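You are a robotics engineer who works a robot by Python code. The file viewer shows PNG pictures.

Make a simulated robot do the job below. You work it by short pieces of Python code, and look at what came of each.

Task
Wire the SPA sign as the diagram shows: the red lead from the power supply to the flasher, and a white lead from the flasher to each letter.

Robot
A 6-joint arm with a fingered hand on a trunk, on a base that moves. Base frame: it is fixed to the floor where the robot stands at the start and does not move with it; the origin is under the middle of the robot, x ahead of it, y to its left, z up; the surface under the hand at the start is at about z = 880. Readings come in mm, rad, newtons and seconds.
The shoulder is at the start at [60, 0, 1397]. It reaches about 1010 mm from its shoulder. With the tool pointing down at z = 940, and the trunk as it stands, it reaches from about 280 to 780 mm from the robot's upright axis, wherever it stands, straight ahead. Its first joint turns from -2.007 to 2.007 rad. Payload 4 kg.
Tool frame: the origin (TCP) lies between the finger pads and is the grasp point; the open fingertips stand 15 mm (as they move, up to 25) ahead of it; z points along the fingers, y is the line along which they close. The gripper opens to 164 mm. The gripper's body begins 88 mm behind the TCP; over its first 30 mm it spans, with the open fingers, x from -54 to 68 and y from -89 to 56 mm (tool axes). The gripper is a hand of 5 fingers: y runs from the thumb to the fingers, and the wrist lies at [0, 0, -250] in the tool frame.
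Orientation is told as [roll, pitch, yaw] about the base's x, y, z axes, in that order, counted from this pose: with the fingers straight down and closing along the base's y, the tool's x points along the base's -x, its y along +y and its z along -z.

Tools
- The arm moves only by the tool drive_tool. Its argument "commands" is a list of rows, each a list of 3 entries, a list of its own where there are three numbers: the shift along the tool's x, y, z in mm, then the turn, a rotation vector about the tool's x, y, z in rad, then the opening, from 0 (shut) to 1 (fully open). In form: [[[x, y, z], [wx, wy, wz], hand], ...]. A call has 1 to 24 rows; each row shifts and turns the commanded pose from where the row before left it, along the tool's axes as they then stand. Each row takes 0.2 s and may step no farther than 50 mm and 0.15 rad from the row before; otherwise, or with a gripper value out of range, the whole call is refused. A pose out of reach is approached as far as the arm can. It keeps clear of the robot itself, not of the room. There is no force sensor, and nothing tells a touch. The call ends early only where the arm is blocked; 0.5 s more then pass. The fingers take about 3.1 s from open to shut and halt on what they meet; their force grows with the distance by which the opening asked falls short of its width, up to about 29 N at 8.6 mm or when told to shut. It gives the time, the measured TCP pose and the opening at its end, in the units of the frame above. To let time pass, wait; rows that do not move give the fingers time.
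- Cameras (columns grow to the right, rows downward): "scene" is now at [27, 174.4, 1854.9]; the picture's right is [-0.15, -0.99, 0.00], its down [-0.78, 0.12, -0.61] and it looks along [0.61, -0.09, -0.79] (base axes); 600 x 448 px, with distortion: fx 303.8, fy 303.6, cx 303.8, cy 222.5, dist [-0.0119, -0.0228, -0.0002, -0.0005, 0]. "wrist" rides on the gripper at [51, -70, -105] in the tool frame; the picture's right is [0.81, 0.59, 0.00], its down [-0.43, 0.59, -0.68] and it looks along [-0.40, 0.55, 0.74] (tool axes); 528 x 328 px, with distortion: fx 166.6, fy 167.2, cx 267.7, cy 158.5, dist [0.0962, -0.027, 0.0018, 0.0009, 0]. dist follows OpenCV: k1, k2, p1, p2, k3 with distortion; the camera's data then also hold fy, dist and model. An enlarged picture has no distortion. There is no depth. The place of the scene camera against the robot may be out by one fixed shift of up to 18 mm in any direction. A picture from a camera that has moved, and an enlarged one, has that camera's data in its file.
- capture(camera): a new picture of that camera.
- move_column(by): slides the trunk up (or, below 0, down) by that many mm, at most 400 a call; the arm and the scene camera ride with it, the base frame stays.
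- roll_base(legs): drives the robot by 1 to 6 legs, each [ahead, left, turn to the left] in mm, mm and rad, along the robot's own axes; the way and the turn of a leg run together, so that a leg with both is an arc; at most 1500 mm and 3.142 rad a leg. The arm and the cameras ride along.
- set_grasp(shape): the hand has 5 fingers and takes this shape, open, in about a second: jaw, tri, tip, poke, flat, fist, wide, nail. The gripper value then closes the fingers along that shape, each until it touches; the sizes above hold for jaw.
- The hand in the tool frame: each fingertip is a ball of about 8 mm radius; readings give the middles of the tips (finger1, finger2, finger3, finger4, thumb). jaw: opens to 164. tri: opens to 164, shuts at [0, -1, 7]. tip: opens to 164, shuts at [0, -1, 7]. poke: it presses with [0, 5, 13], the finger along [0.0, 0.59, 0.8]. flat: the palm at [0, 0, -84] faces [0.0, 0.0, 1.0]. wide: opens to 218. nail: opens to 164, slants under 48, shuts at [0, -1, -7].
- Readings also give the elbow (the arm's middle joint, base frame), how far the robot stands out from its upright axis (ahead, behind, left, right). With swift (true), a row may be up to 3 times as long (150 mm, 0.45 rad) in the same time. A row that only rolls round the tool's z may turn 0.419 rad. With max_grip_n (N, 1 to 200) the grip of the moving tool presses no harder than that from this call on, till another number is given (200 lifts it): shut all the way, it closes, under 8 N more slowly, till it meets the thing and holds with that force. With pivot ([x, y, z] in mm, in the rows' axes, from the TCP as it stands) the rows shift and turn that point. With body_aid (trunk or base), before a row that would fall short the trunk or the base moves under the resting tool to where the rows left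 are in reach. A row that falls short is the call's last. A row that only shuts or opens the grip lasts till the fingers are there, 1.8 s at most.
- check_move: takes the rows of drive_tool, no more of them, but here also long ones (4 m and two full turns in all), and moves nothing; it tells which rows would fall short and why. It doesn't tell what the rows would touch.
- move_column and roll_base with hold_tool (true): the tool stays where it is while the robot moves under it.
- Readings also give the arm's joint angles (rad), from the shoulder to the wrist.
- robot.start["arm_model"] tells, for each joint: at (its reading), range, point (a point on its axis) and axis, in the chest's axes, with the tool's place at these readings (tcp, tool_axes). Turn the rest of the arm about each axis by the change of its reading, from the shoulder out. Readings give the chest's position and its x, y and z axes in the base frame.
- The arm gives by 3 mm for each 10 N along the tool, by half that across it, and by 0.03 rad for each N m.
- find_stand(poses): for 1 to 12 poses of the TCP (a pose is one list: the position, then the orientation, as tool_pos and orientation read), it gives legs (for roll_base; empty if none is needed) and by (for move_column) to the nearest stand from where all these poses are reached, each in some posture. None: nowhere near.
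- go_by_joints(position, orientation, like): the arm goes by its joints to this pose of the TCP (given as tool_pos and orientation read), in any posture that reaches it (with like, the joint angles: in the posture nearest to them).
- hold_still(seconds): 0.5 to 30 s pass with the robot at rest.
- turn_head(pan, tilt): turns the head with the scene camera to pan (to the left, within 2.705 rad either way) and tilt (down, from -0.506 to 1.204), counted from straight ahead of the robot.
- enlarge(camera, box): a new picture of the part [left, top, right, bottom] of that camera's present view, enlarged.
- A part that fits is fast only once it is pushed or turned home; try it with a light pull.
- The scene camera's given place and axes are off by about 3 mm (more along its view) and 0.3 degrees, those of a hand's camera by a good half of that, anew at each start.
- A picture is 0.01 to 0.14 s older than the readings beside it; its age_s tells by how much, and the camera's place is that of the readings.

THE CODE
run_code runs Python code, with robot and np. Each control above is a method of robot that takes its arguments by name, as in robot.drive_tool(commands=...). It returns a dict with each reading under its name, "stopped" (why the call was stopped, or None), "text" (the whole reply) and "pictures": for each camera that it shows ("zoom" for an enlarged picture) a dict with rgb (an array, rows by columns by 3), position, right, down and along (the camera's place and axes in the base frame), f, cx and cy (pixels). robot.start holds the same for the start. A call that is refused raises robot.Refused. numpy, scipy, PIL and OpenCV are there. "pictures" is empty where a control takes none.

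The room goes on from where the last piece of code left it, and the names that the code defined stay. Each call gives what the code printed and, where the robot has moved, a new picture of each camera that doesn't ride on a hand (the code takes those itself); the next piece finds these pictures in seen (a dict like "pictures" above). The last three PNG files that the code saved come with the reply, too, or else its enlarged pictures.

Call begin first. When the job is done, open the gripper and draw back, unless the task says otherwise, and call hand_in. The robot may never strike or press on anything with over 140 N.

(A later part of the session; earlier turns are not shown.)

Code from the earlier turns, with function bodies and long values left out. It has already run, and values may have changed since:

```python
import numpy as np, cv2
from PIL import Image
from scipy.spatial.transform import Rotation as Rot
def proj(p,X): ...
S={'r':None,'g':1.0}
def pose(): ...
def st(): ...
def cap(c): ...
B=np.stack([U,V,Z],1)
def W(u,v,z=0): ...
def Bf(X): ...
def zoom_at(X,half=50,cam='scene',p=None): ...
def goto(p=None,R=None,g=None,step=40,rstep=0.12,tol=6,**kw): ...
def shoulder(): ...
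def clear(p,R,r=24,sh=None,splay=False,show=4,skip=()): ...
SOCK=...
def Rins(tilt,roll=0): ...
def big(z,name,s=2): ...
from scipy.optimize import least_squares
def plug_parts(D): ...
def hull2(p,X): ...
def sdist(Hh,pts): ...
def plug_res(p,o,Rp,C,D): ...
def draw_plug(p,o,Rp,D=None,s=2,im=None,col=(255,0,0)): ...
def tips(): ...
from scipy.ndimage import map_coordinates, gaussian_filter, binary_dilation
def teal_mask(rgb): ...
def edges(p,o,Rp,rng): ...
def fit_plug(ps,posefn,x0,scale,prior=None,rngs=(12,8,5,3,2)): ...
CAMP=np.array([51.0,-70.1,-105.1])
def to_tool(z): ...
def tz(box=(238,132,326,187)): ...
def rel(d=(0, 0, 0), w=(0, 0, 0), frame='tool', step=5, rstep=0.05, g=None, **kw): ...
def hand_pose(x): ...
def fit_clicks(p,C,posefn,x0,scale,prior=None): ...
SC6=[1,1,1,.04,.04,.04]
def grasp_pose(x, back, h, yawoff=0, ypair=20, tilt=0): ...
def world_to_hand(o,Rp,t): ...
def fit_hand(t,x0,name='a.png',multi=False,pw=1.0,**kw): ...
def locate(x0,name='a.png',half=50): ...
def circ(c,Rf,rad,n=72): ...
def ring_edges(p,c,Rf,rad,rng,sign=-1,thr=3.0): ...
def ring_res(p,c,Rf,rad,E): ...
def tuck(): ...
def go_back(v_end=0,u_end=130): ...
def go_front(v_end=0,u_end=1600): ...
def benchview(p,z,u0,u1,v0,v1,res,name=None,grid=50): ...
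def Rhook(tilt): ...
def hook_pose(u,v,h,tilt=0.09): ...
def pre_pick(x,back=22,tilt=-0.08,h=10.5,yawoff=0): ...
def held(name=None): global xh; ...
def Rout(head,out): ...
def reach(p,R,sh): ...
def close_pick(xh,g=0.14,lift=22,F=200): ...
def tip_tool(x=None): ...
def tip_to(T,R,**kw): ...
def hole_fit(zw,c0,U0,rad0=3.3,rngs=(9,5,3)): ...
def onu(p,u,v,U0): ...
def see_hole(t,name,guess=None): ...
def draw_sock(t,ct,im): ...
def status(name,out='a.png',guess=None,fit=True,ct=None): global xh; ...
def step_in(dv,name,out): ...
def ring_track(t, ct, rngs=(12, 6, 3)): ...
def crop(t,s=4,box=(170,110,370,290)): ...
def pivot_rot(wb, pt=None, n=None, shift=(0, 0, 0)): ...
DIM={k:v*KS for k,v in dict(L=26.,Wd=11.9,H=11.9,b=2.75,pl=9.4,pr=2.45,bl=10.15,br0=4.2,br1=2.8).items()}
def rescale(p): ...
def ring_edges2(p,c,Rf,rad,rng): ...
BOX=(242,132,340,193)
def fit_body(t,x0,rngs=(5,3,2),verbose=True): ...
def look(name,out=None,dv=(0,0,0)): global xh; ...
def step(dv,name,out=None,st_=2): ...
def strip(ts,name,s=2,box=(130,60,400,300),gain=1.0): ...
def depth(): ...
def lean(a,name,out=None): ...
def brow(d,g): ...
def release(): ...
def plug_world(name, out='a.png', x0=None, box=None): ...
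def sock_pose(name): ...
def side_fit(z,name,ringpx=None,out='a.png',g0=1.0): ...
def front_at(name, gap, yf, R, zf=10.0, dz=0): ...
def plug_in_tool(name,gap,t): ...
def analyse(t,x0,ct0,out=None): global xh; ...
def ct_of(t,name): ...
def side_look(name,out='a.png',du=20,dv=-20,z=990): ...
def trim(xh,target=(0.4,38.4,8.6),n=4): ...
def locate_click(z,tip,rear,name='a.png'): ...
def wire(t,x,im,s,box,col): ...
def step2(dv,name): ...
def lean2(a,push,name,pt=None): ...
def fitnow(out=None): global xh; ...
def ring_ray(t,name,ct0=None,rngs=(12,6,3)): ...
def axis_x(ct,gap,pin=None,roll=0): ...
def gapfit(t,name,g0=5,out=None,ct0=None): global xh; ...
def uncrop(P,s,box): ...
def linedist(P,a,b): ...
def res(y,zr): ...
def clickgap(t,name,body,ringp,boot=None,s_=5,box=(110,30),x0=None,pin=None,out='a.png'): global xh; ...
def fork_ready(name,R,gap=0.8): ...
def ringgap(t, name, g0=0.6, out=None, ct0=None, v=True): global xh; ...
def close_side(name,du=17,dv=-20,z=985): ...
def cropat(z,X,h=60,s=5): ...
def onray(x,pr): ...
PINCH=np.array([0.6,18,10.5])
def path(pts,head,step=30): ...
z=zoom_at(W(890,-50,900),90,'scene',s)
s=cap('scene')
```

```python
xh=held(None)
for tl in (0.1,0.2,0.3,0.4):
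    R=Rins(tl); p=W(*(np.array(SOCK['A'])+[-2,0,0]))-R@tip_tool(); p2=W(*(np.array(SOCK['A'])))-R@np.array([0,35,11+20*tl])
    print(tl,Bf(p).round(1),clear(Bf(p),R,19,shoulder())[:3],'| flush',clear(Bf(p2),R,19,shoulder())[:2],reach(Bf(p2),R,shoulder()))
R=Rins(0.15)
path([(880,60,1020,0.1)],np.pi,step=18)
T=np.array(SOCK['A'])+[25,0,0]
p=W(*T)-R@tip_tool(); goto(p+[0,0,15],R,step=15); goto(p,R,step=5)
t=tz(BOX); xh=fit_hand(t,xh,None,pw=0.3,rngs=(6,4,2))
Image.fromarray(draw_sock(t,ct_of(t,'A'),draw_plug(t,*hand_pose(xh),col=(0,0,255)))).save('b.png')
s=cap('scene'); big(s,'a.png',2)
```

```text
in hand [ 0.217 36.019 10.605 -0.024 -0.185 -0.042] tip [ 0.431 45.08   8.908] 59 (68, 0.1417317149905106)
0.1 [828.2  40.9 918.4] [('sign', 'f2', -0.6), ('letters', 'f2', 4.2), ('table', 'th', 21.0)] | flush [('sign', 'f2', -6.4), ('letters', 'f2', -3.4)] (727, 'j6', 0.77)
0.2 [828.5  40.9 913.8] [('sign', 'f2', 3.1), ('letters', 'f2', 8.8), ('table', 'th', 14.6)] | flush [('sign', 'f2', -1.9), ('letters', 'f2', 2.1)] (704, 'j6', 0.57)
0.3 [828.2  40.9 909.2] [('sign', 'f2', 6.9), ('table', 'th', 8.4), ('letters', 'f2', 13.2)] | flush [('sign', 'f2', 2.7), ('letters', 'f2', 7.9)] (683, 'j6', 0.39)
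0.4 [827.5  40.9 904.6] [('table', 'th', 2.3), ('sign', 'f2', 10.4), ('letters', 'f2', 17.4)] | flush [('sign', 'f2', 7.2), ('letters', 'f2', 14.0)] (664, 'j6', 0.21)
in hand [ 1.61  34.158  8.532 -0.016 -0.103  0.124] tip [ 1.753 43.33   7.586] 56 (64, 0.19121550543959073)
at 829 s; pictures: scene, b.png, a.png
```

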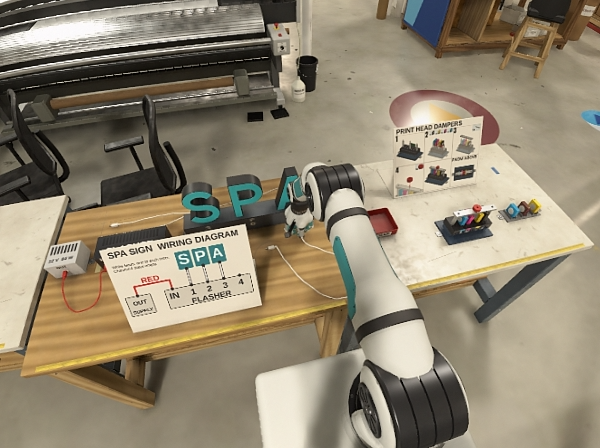

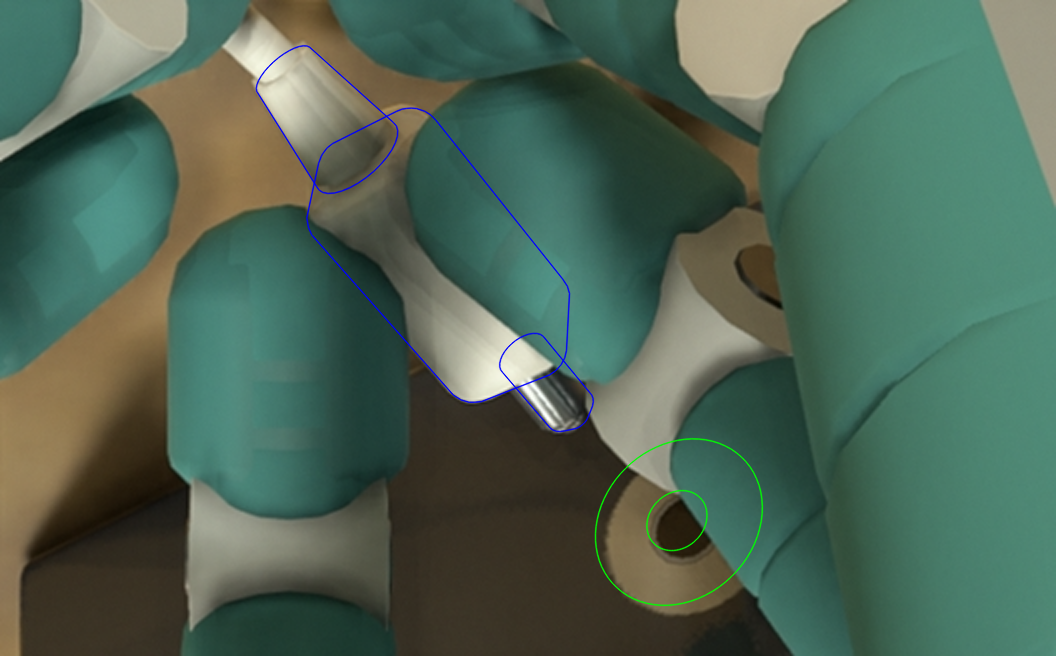

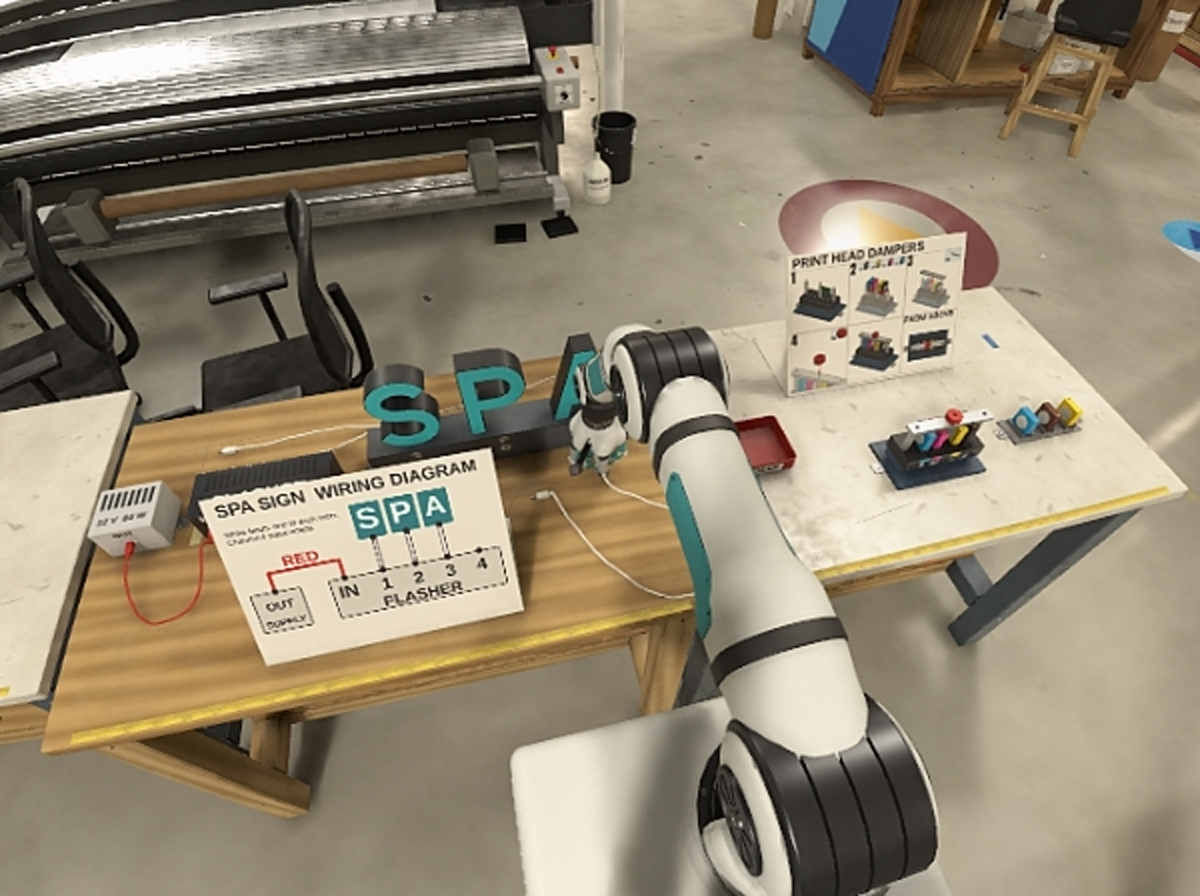

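```python
def fit_held(t,x0,rngs=(6,4,2),v=True,sx=0.35):
    x=np.array(x0,float)
    def prior(x):
        o,Rp=hand_pose(x); a=Rp[:,0]; c=o-(o[1]-PINCH[1])/a[1]*a
        return np.array([(c[0]-PINCH[0])/sx,(c[2]-PINCH[2])/1.5,x[5]/0.05])
    x,Cs,q=fit_plug(t,hand_pose,x,SC6,prior=prior,rngs=rngs)
    if v: print('held',x,'tip',tip_tool(x),q)
    return x
def hole_z(t,name,z0=914.5,guess=None):
    # hole from the picture; depth shared between the known face and the known height
    ct,n,e,y=see_hole(t,name,guess); p,R=t['tool']; cam=Bf(p+R@CAMP); h=np.array([SOCK[name][0],y[0],y[1]]); w=h-cam
    h2_=cam+w*(z0-cam[2])/w[2]
    print('hole',y.round(2),n,round(e,2),'| at known height',h2_.round(2)); return h,h2_
PINCH=np.array([0.6,18,12.0])
xh=fit_held(t,[0.7,35,9.9,-0.02,-0.14,0]); h,hz=hole_z(t,'A',guess=(784.5,39.5,915))
R=Rins(0.1); tip_to(hz+[11,0,0],R,step=5)
t=tz(BOX); xh=fit_held(t,xh); h,hz=hole_z(t,'A',guess=h)
Image.fromarray(draw_sock(t,t['tool'][1].T@(W(*h)-t['tool'][0]),draw_plug(t,*hand_pose(xh),col=(0,0,255)))).save('b.png')
```

```text
held [ 1.031 34.751  9.298 -0.019 -0.133  0.026] tip [ 1.206 43.89   8.079] (68, 0.17919614887594276)
hole [ 39.76 915.26   3.24] 43 0.03 | at known height [783.28  40.15 914.5 ]
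held [ 0.906 34.582  9.275 -0.019 -0.148  0.013] tip [ 1.075 43.701  7.912] (63, 0.20536669320742107)
hole [ 39.83 915.07   3.27] 33 0.2 | at known height [783.75  40.1  914.5 ]
at 830 s; pictures: scene, b.png
```

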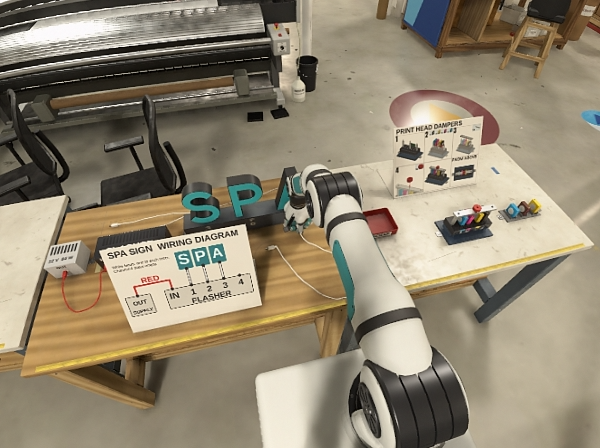

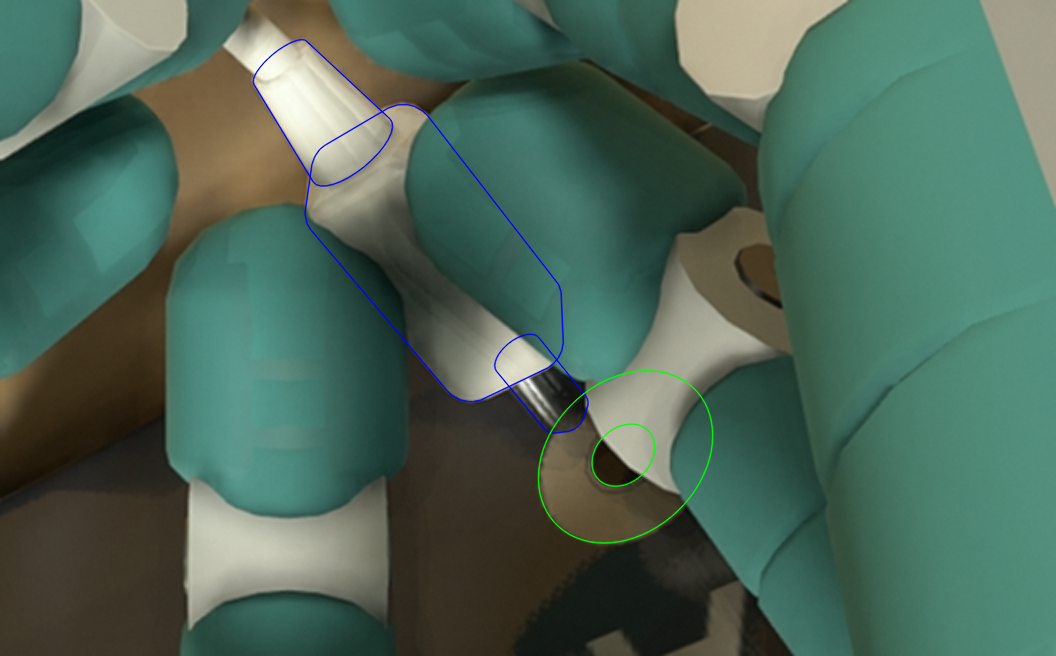

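```python
SOCK['A']=(784.2,39.9,914.8)
def err(t,name,ct0=None,v=True):
    # hole minus tip in bench axes; the socket's ray from the ring, its depth from the robot pose
    ct,n,e,cw=ring_ray(t,name,ct0); d=B.T@t['tool'][1]@(ct-tip_tool()); S['ct']=ct; S['t']=t
    if v: print('ring',n,round(e,2),'hole-tip',d.round(2),'ct-cw',(ct-cw).round(1))
    return d
def show(t,out,gain=1.3):
    im=np.clip(cv2.resize(np.asarray(t['rgb']),None,fx=2,fy=2,interpolation=cv2.INTER_CUBIC)*gain,0,255).astype(np.uint8)
    Image.fromarray(draw_sock(t,S['ct'],draw_plug(t,*hand_pose(xh),col=(0,0,255),im=im))).save(out)
d=err(t,'A'); ts=[t]
rel(d+[4,0,0],frame='bench',step=2); t=tz(BOX); ts.append(t); d=err(t,'A')
rel(d+[1.0,0,0],frame='bench',step=2); t=tz(BOX); ts.append(t); d=err(t,'A'); show(t,'b.png')
strip(ts,'a.png',s=3,box=(190,120,360,290),gain=1.5)
```

```text
ring 31 0.25 hole-tip [-9.09 -0.85 -0.73] ct-cw [ 0.1  0.2 -0.2]
ring 35 0.19 hole-tip [-3.47  0.76  0.56] ct-cw [-1.1 -1.4  0.9]
ring 32 0.23 hole-tip [-1.55 -0.65 -0.22] ct-cw [ 0.2 -1.2  1.3]
at 832 s; pictures: scene, b.png, a.png
```

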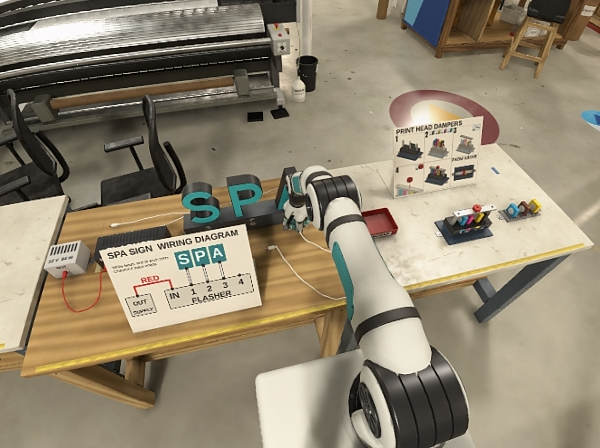

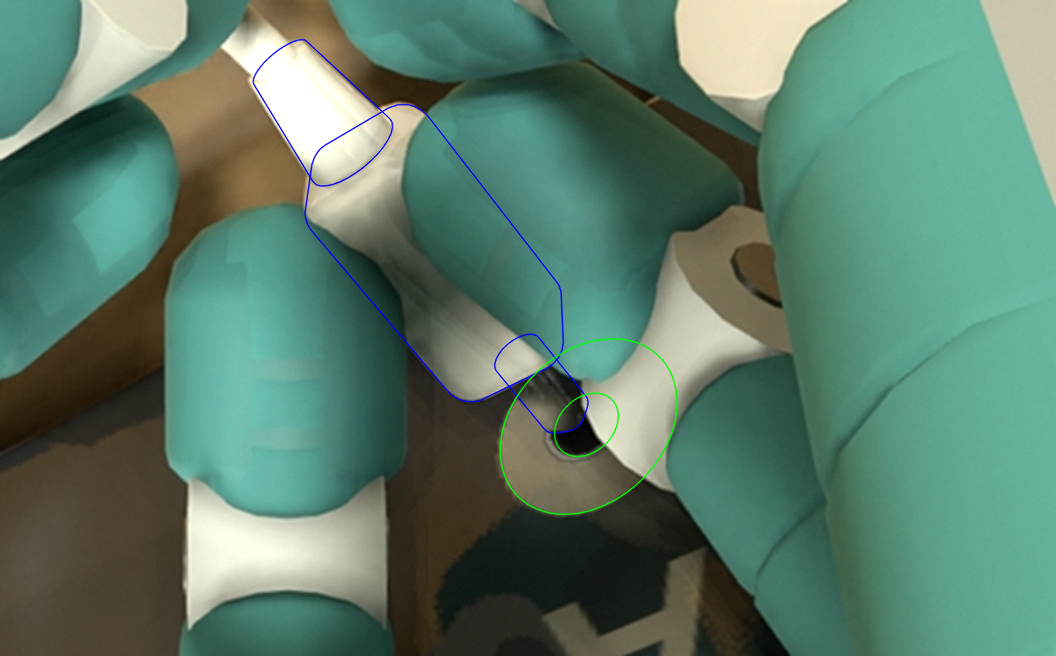

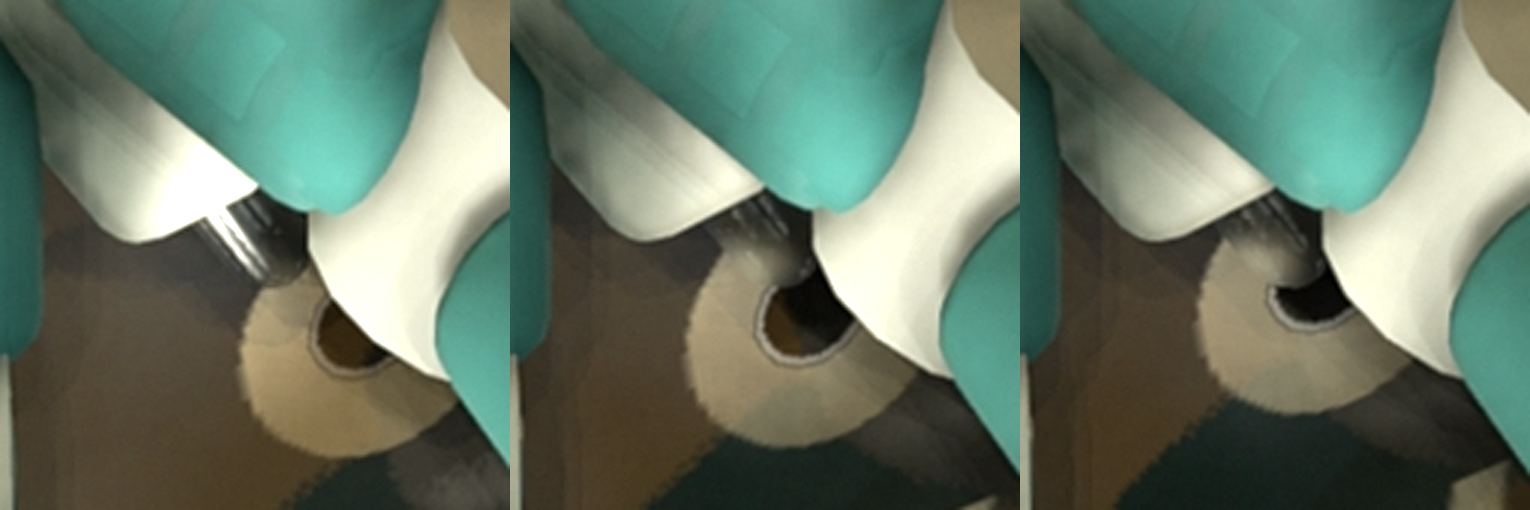

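```python
ts=[t]
pivot_rot([0,0.1,0]); t=tz(BOX); ts.append(t); xh=fit_held(t,xh); d=err(t,'A'); tips()
rel([-1.5,d[1]*0.7,d[2]*0.7],frame='bench',step=2); t=tz(BOX); ts.append(t); d=err(t,'A')
rel([-2,0,0],frame='bench',step=2); t=tz(BOX); ts.append(t); xh=fit_held(t,xh); d=err(t,'A'); tips(); show(t,'b.png')
strip(ts,'a.png',s=3,box=(180,110,350,280),gain=1.5)
```

```text
held [ 1.62  34.245  8.445 -0.055 -0.174 -0.032] tip [ 2.12  43.313  6.848] (67, 0.20626293301992088)
ring 22 0.15 hole-tip [-1.57  0.29 -1.29] ct-cw [ 0.1 -0.4  0.4]
w 20.1 tips [[17.0, -5.3, 6.6], [11.3, 13.6, 5.3], [-10.6, 14.5, 6.7], [-15.7, -6.2, 7.7], [-0.4, -18.3, 5.6]] tcp [831.4  42.1 914.6]
ring 24 0.27 hole-tip [-1.81  0.84 -0.8 ] ct-cw [-0.2 -1.   0.9]
held [ 1.493 33.398  7.192 -0.054 -0.216 -0.072] tip [ 1.978 42.393  5.218] (68, 0.09734788500843157)
ring 24 0.19 hole-tip [-1.34  0.36 -1.35] ct-cw [-0.3 -0.3  0.2]
w 19.9 tips [[17.0, -5.3, 6.6], [10.1, 14.9, 6.0], [-10.9, 13.8, 7.0], [-15.7, -6.2, 7.7], [-0.4, -18.3, 5.6]] tcp [829.5  43.4 913.5]
at 835 s; pictures: scene, b.png, a.png
```

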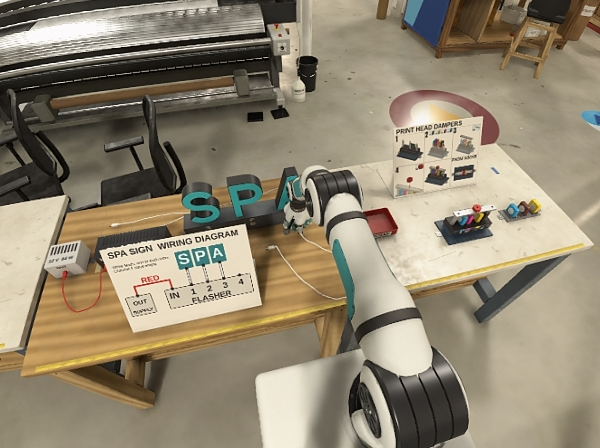

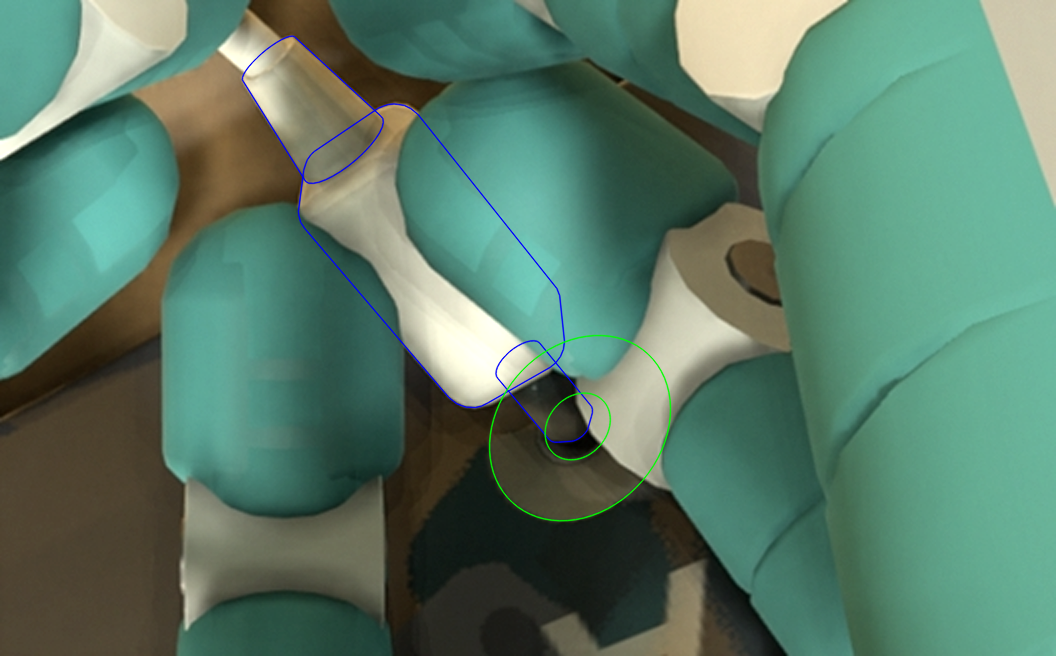

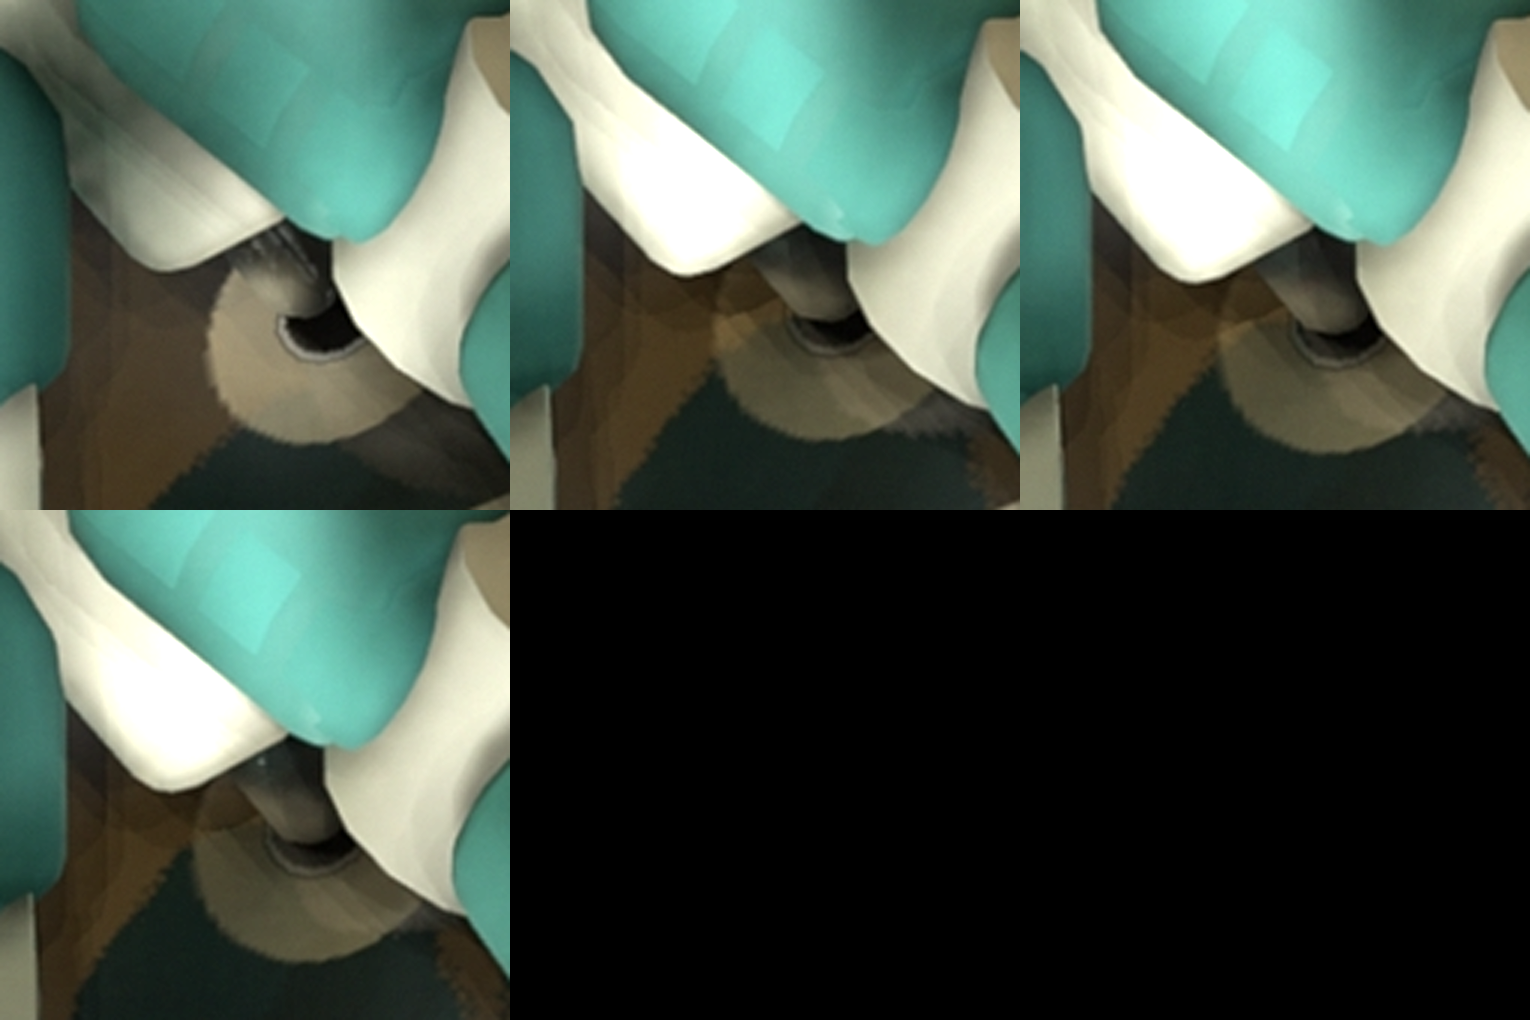

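```python
ts=[t]
for i in range(2):
    rel([-0.5,0,2],frame='bench',step=2); t=tz(BOX); ts.append(t); xh=fit_held(t,xh); d=err(t,'A'); tips()
show(t,'b.png')
strip(ts,'a.png',s=3,box=(180,110,350,280),gain=1.5)
```

```text
held [ 1.517 33.385  7.863 -0.049 -0.18  -0.068] tip [ 1.962 42.447  6.214] (68, 0.17714462633797975)
ring 24 0.27 hole-tip [-0.91  0.24 -1.14] ct-cw [-0.3 -0.2  0.1]
w 19.7 tips [[17.0, -5.3, 6.6], [10.8, 14.0, 6.8], [-10.9, 13.8, 7.0], [-15.7, -6.2, 7.7], [-0.4, -18.3, 5.6]] tcp [830.2  41.9 914.3]
held [ 1.662 33.55   8.055 -0.097 -0.252 -0.007] tip [ 2.525 42.439  5.755] (66, 0.2160792836986226)
ring 20 0.15 hole-tip [-1.86  1.45 -3.27] ct-cw [-0.2  0.2 -0.3]
w 19.9 tips [[17.0, -5.3, 6.6], [9.4, 14.4, 5.6], [-10.9, 13.8, 7.0], [-15.7, -6.2, 7.7], [-0.4, -18.3, 5.6]] tcp [829.6  41.3 915.6]
at 836 s; pictures: scene, b.png, a.png
```

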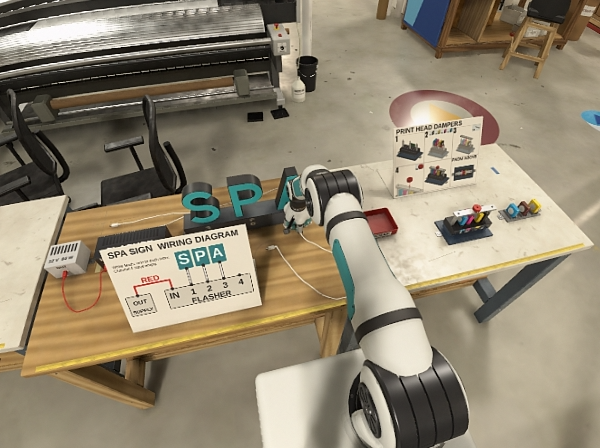

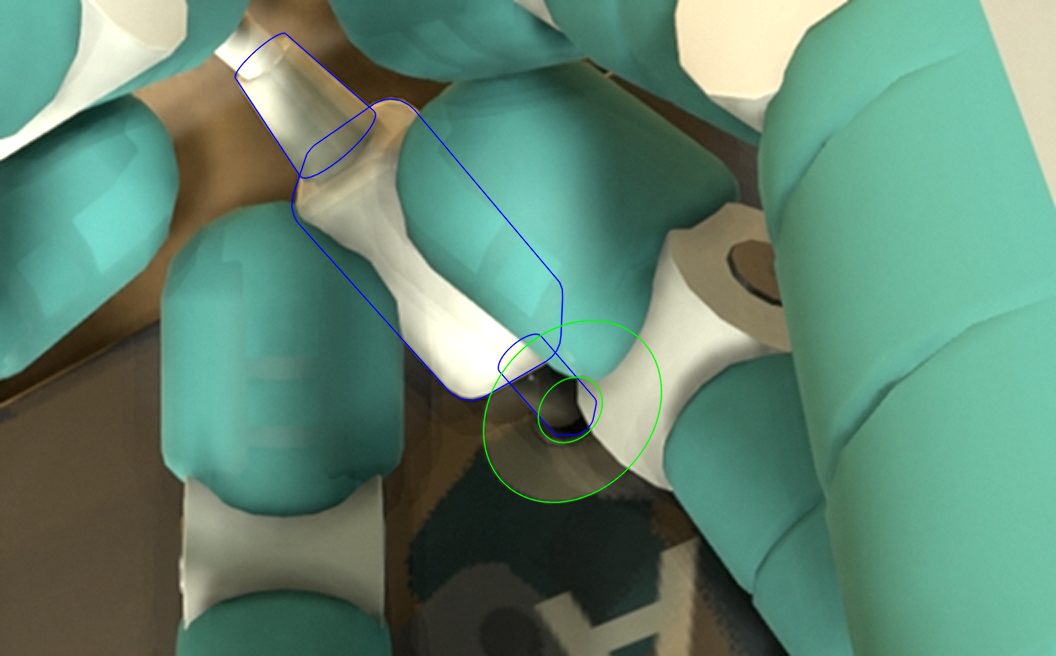

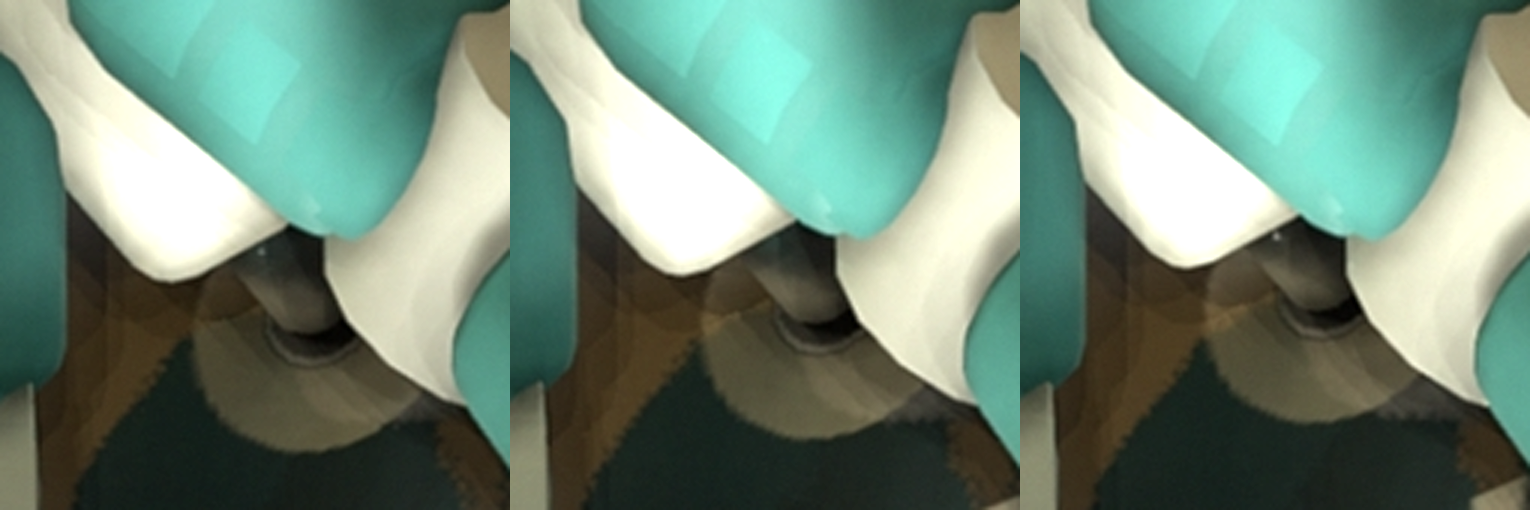

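```python
ts=[t]
def pinch_world(t): return Bf(t['tool'][0]+t['tool'][1]@PINCH)
for i in range(4):
    rel([0,-0.3,2],frame='bench',step=2); t=tz(BOX); ts.append(t); print('pinch-hole',(pinch_world(t)-SOCK['A']).round(1))
tips()
strip(ts,'a.png',s=3,box=(170,90,340,260),gain=1.5)
g=gapfit(t,'A',7,'b.png')
```

```text
pinch-hole [25.7  0.6 -6. ]
pinch-hole [24.3  0.3 -5.3]
pinch-hole [24.1  0.8 -2.6]
pinch-hole [23.9  0.6 -1.5]
w 20.0 tips [[17.0, -5.3, 6.6], [11.1, 14.8, 7.1], [-11.0, 14.1, 7.4], [-15.7, -6.2, 7.7], [-0.1, -18.2, 5.7]] tcp [829.6  40.9 923.3]
ring 4 9 ct [ 1.2 41.7 15.1] cw [ 1.2 41.7 15.1] | gap 7.21 dp [-0.67  2.82  0.08] up 0.179 side -0.052 face y 34.5 25
at 839 s; pictures: scene, a.png, b.png
```

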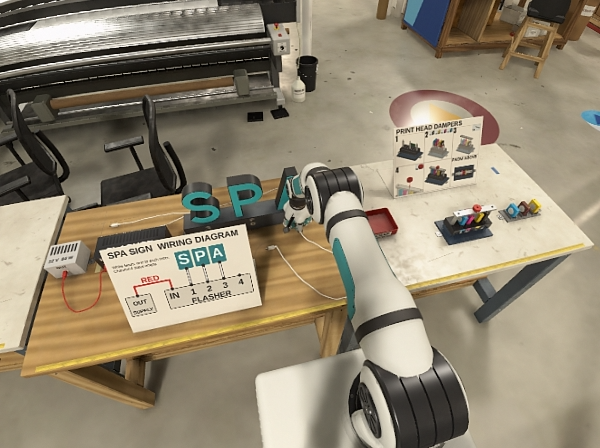

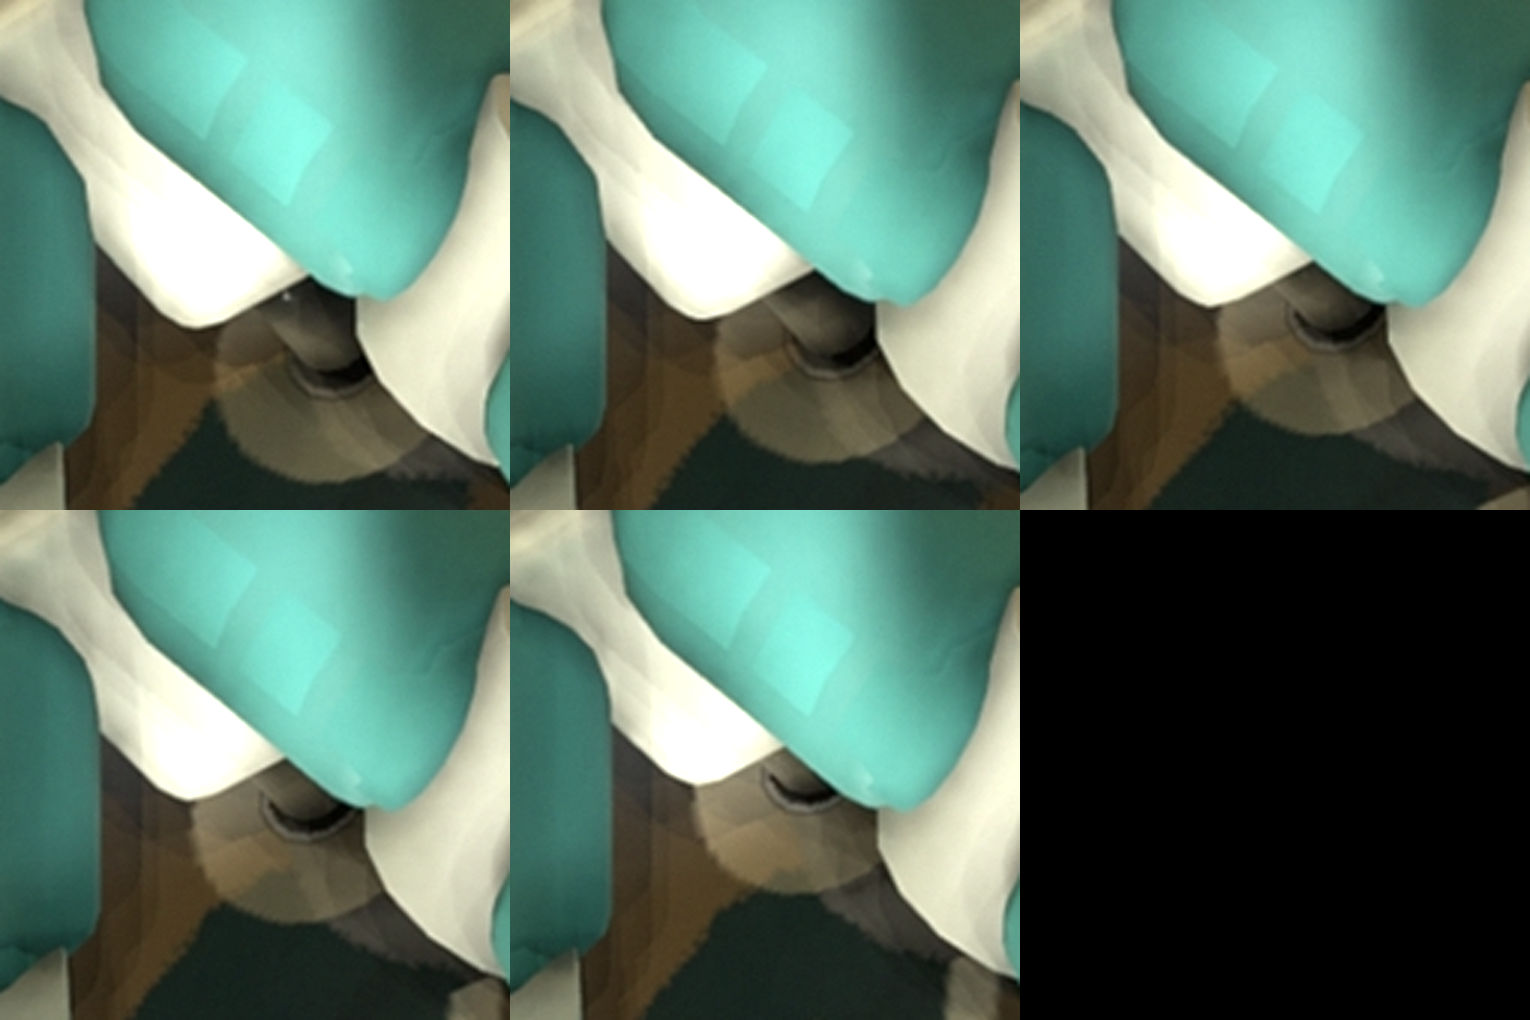

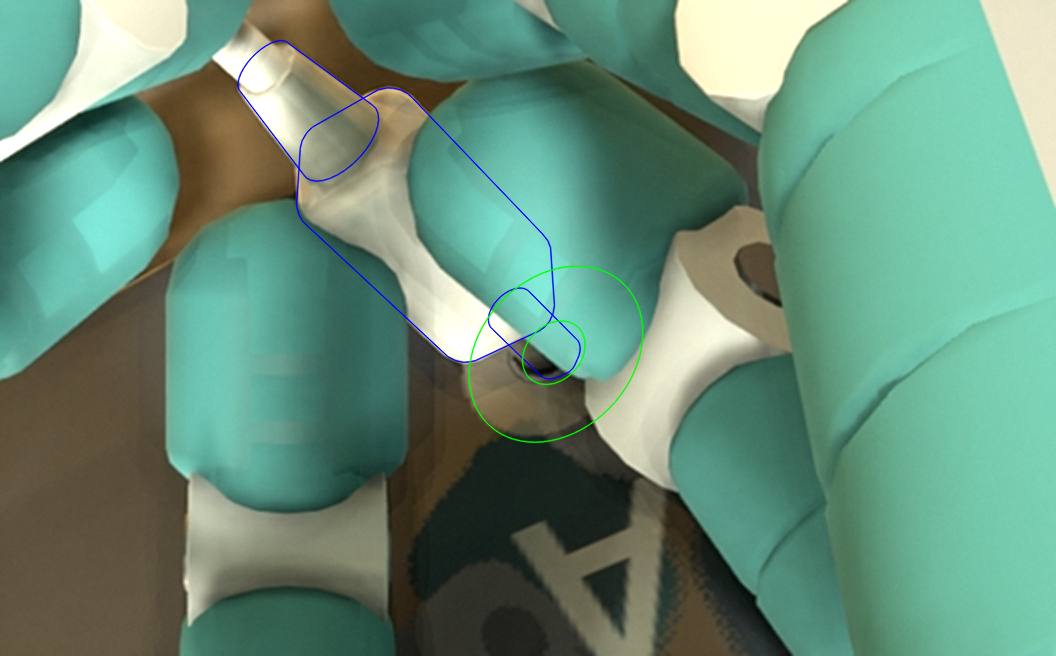

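```python
def joint(t,name,x0=None,ct0=None,out=None,pz=2.0,rngs=(9,6,4,3,2),v=True):
    # plug with its pin in the hole: body edges + ring edges + pinch + robot pose
    global xh
    cw=ct_of(t,name); Rf=t['tool'][1].T@B; y=np.r_[xh if x0 is None else x0,cw if ct0 is None else ct0]
    for rng in rngs:
        xh=y[:6].copy(); C=edges(t,*hand_pose(y[:6]),min(rng,6)); C.pop('pin',None); E=ring_edges3(t,y[6:],Rf,9.1,rng)
        def f(y):
            o,Rp=hand_pose(y[:6]); a=Rp[:,0]; ct=y[6:]; off=(ct-o)-((ct-o)@a)*a; c=o-(o[1]-PINCH[1])/a[1]*a
            r=np.r_[plug_res(t,o,Rp,C,DIM),ring_res(t,ct,Rf,9.1,E) if len(E) else []]
            r=np.sign(r)*np.sqrt(np.log1p((r/0.7)**2))*0.7/0.6
            return np.r_[r,off/0.3,(ct-cw)/1.0,(c[0]-PINCH[0])/0.5,(c[2]-PINCH[2])/pz,y[5]/0.08]
        s=least_squares(f,y,x_scale=[1,1,1,.04,.04,.04,1,1,1],max_nfev=30); y=s.x
    xh=y[:6].copy(); S['ct']=y[6:].copy(); S['t']=t; o,Rp=hand_pose(xh); a=Rf.T@Rp[:,0]; g=(y[6:]-o)@Rp[:,0]
    if v: print('gap',round(g,2),'up',round(a[2],3),'side',round(a[1],3),'| xh',xh.round(2),'ct',y[6:].round(1),'ct-cw',(y[6:]-cw).round(1),{k:len(q) for k,q in C.items()},len(E),'tilt',round(Rf[1,2],3))
    if out: show(t,out)
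    return g,a[2],a[1]
def ring_edges3(p,c,Rf,rad,rng):
    rgb=np.asarray(p['rgb']).astype(np.float32); lab=gaussian_filter(cv2.cvtColor(rgb/255,cv2.COLOR_RGB2Lab),(1.2,1.2,0)); Lm=lab[...,0]+1.5*lab[...,2]
    tm=teal_mask(rgb)|(lab[...,0]>72); tm=cv2.dilate(tm.astype(np.uint8),np.ones((5,5),np.uint8))>0; Hh,Ww=tm.shape
    P=proj(p,circ(c,Rf,rad)); cc=proj(p,c)[0]; t=np.roll(P,-1,0)-np.roll(P,1,0); n=np.stack([t[:,1],-t[:,0]],1); n/=np.linalg.norm(n,axis=1)[:,None]; n*=np.sign(((P-cc)*n).sum(1))[:,None]
    ts=np.arange(-rng,rng+.01,0.25); out=[]; occ=hull2(p,hand_pose(xh)[0]+plug_parts(DIM)['body']@hand_pose(xh)[1].T)
    for a,b in zip(P,n):
        Q=a+ts[:,None]*b
        if Q.min()<2 or Q[:,0].max()>Ww-3 or Q[:,1].max()>Hh-3: continue
        if b@np.array([0.75,-0.66])>-0.15: continue
        prof=map_coordinates(Lm,[Q[:,1],Q[:,0]],order=1); g=-np.gradient(prof)*4
        g[tm[np.round(Q[:,1]).astype(int),np.round(Q[:,0]).astype(int)]|(sdist(occ,Q)<3.5)]=0; i=g.argmax()
        if g[i]>0.8 and 0<i<len(ts)-1 and g[i-1]>0 and g[i+1]>0: out.append(Q[i])
    return np.array(out).reshape(-1,2)
joint(t,'A',out='a.png')
rel([0,-0.3,2],frame='bench',step=2); t=tz(BOX); joint(t,'A',x0=xh+[0,0,1,0,0.06,0],out='b.png'); tips()
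```

```text
gap 6.8 up 0.147 side -0.037 | xh [ 1.21 33.31 13.92 -0.04  0.05  0.06] ct [ 1.6 40.1 14.5] ct-cw [ 0.4 -1.6 -0.6] {'body': 27, 'boot': 24} 16 tilt 0.192
gap 6.48 up 0.069 side -0.047 | xh [ 1.11 32.95 15.   -0.05  0.12  0.07] ct [ 1.6 39.3 16.2] ct-cw [ 1.  -2.9 -0.2] {'body': 25, 'boot': 22} 18 tilt 0.188
w 19.4 tips [[17.0, -5.3, 6.6], [11.1, 14.8, 7.1], [-10.8, 14.8, 5.4], [-15.7, -6.2, 7.7], [-0.7, -16.7, 6.0]] tcp [829.9  40.6 924.9]
at 840 s; pictures: scene, a.png, b.png
```

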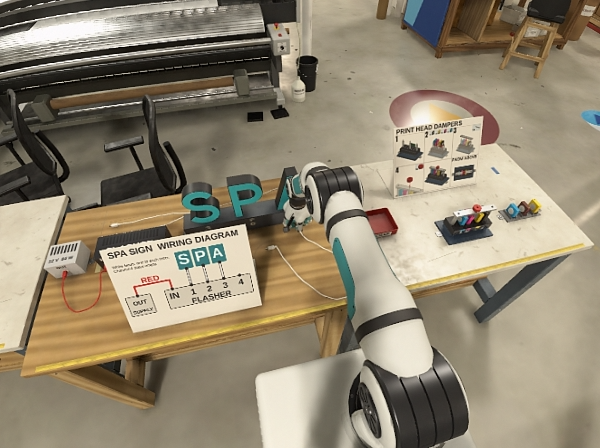

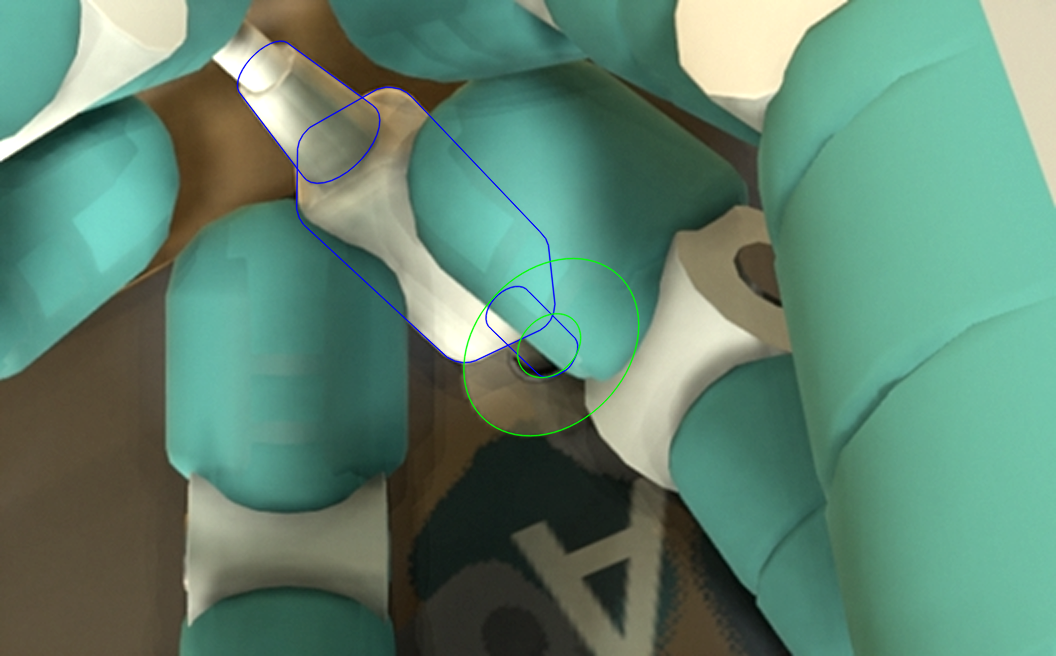

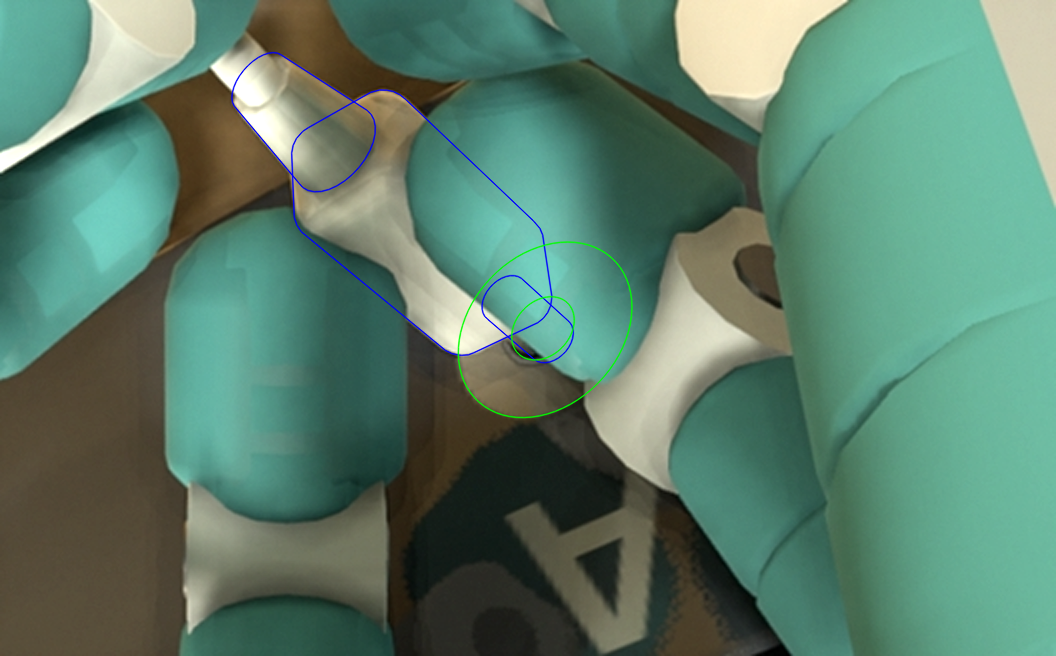

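```python
def ins_step(name,state,push=1.5,a=0.0,k=22,out='b.png',axis=(0,1,0)):
    g,up,side=state; d=np.array([-push,np.clip(side*k,-1.5,1.5),np.clip(up*k,-2,2)])
    o,Rp=hand_pose(xh); ax=Rp[:,0]; pt=o-(o[1]-PINCH[1])/ax[1]*ax; Rq=B.T@pose()[1]
    if a: pivot_rot(np.array(axis)*a,pt=pt,shift=d)
    else: rel(d,frame='bench',step=2)
    t=tz(BOX); ts.append(t); Rm=Rot.from_rotvec(-Rq.T@(np.array(axis)*a)).as_matrix()
    ct0=pt+Rm@(S['ct']-0.6*Rq.T@d-pt); an=(ct0-pt)/np.linalg.norm(ct0-pt); o2=pt+an*np.linalg.norm(o-pt)
    x0=np.r_[o2,np.arctan2(-an[0],an[1]),np.arcsin(an[2]),xh[5]]
    return joint(t,name,x0=x0,ct0=ct0,out=out)
PINCH=np.array([0.6,18,13.0]); ts=[t]
stt=joint(t,'A')
stt=ins_step('A',stt,1.5)
stt=ins_step('A',stt,1.5,0.04)
stt=ins_step('A',stt,1.5,0.04); tips()
strip(ts,'a.png',s=3,box=(160,70,330,240),gain=1.5)
```

```text
gap 6.46 up 0.07 side -0.047 | xh [ 1.12 32.94 14.97 -0.05  0.12  0.07] ct [ 1.6 39.3 16.2] ct-cw [ 1.  -2.9 -0.2] {'body': 25, 'boot': 22} 18 tilt 0.188
gap 6.58 up 0.046 side -0.043 | xh [ 1.   32.69 15.53 -0.04  0.14  0.06] ct [ 1.3 39.1 17. ] ct-cw [ 0.6 -2.7 -2.2] {'body': 26, 'boot': 21} 20 tilt 0.187
gap 5.65 up 0.013 side -0.005 | xh [ 0.5  31.61 16.66 -0.01  0.22  0.05] ct [ 0.6 37.  18.3] ct-cw [ 0.8 -2.6 -1.1] {'body': 26, 'boot': 20} 19 tilt 0.229
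gap 4.93 up 0.031 side 0.005 | xh [ 0.51 30.86 17.53  0.    0.23  0.05] ct [ 0.5 35.6 19. ] ct-cw [-0.1 -2.2 -1.4] {'body': 27, 'boot': 20} 13 tilt 0.26
w 19.9 tips [[17.0, -5.3, 6.6], [11.0, 15.0, 5.6], [-10.7, 13.8, 7.3], [-15.7, -6.2, 7.7], [0.3, -18.3, 5.6]] tcp [826.3  40.9 925.7]
at 842 s; pictures: scene, b.png, a.png
```

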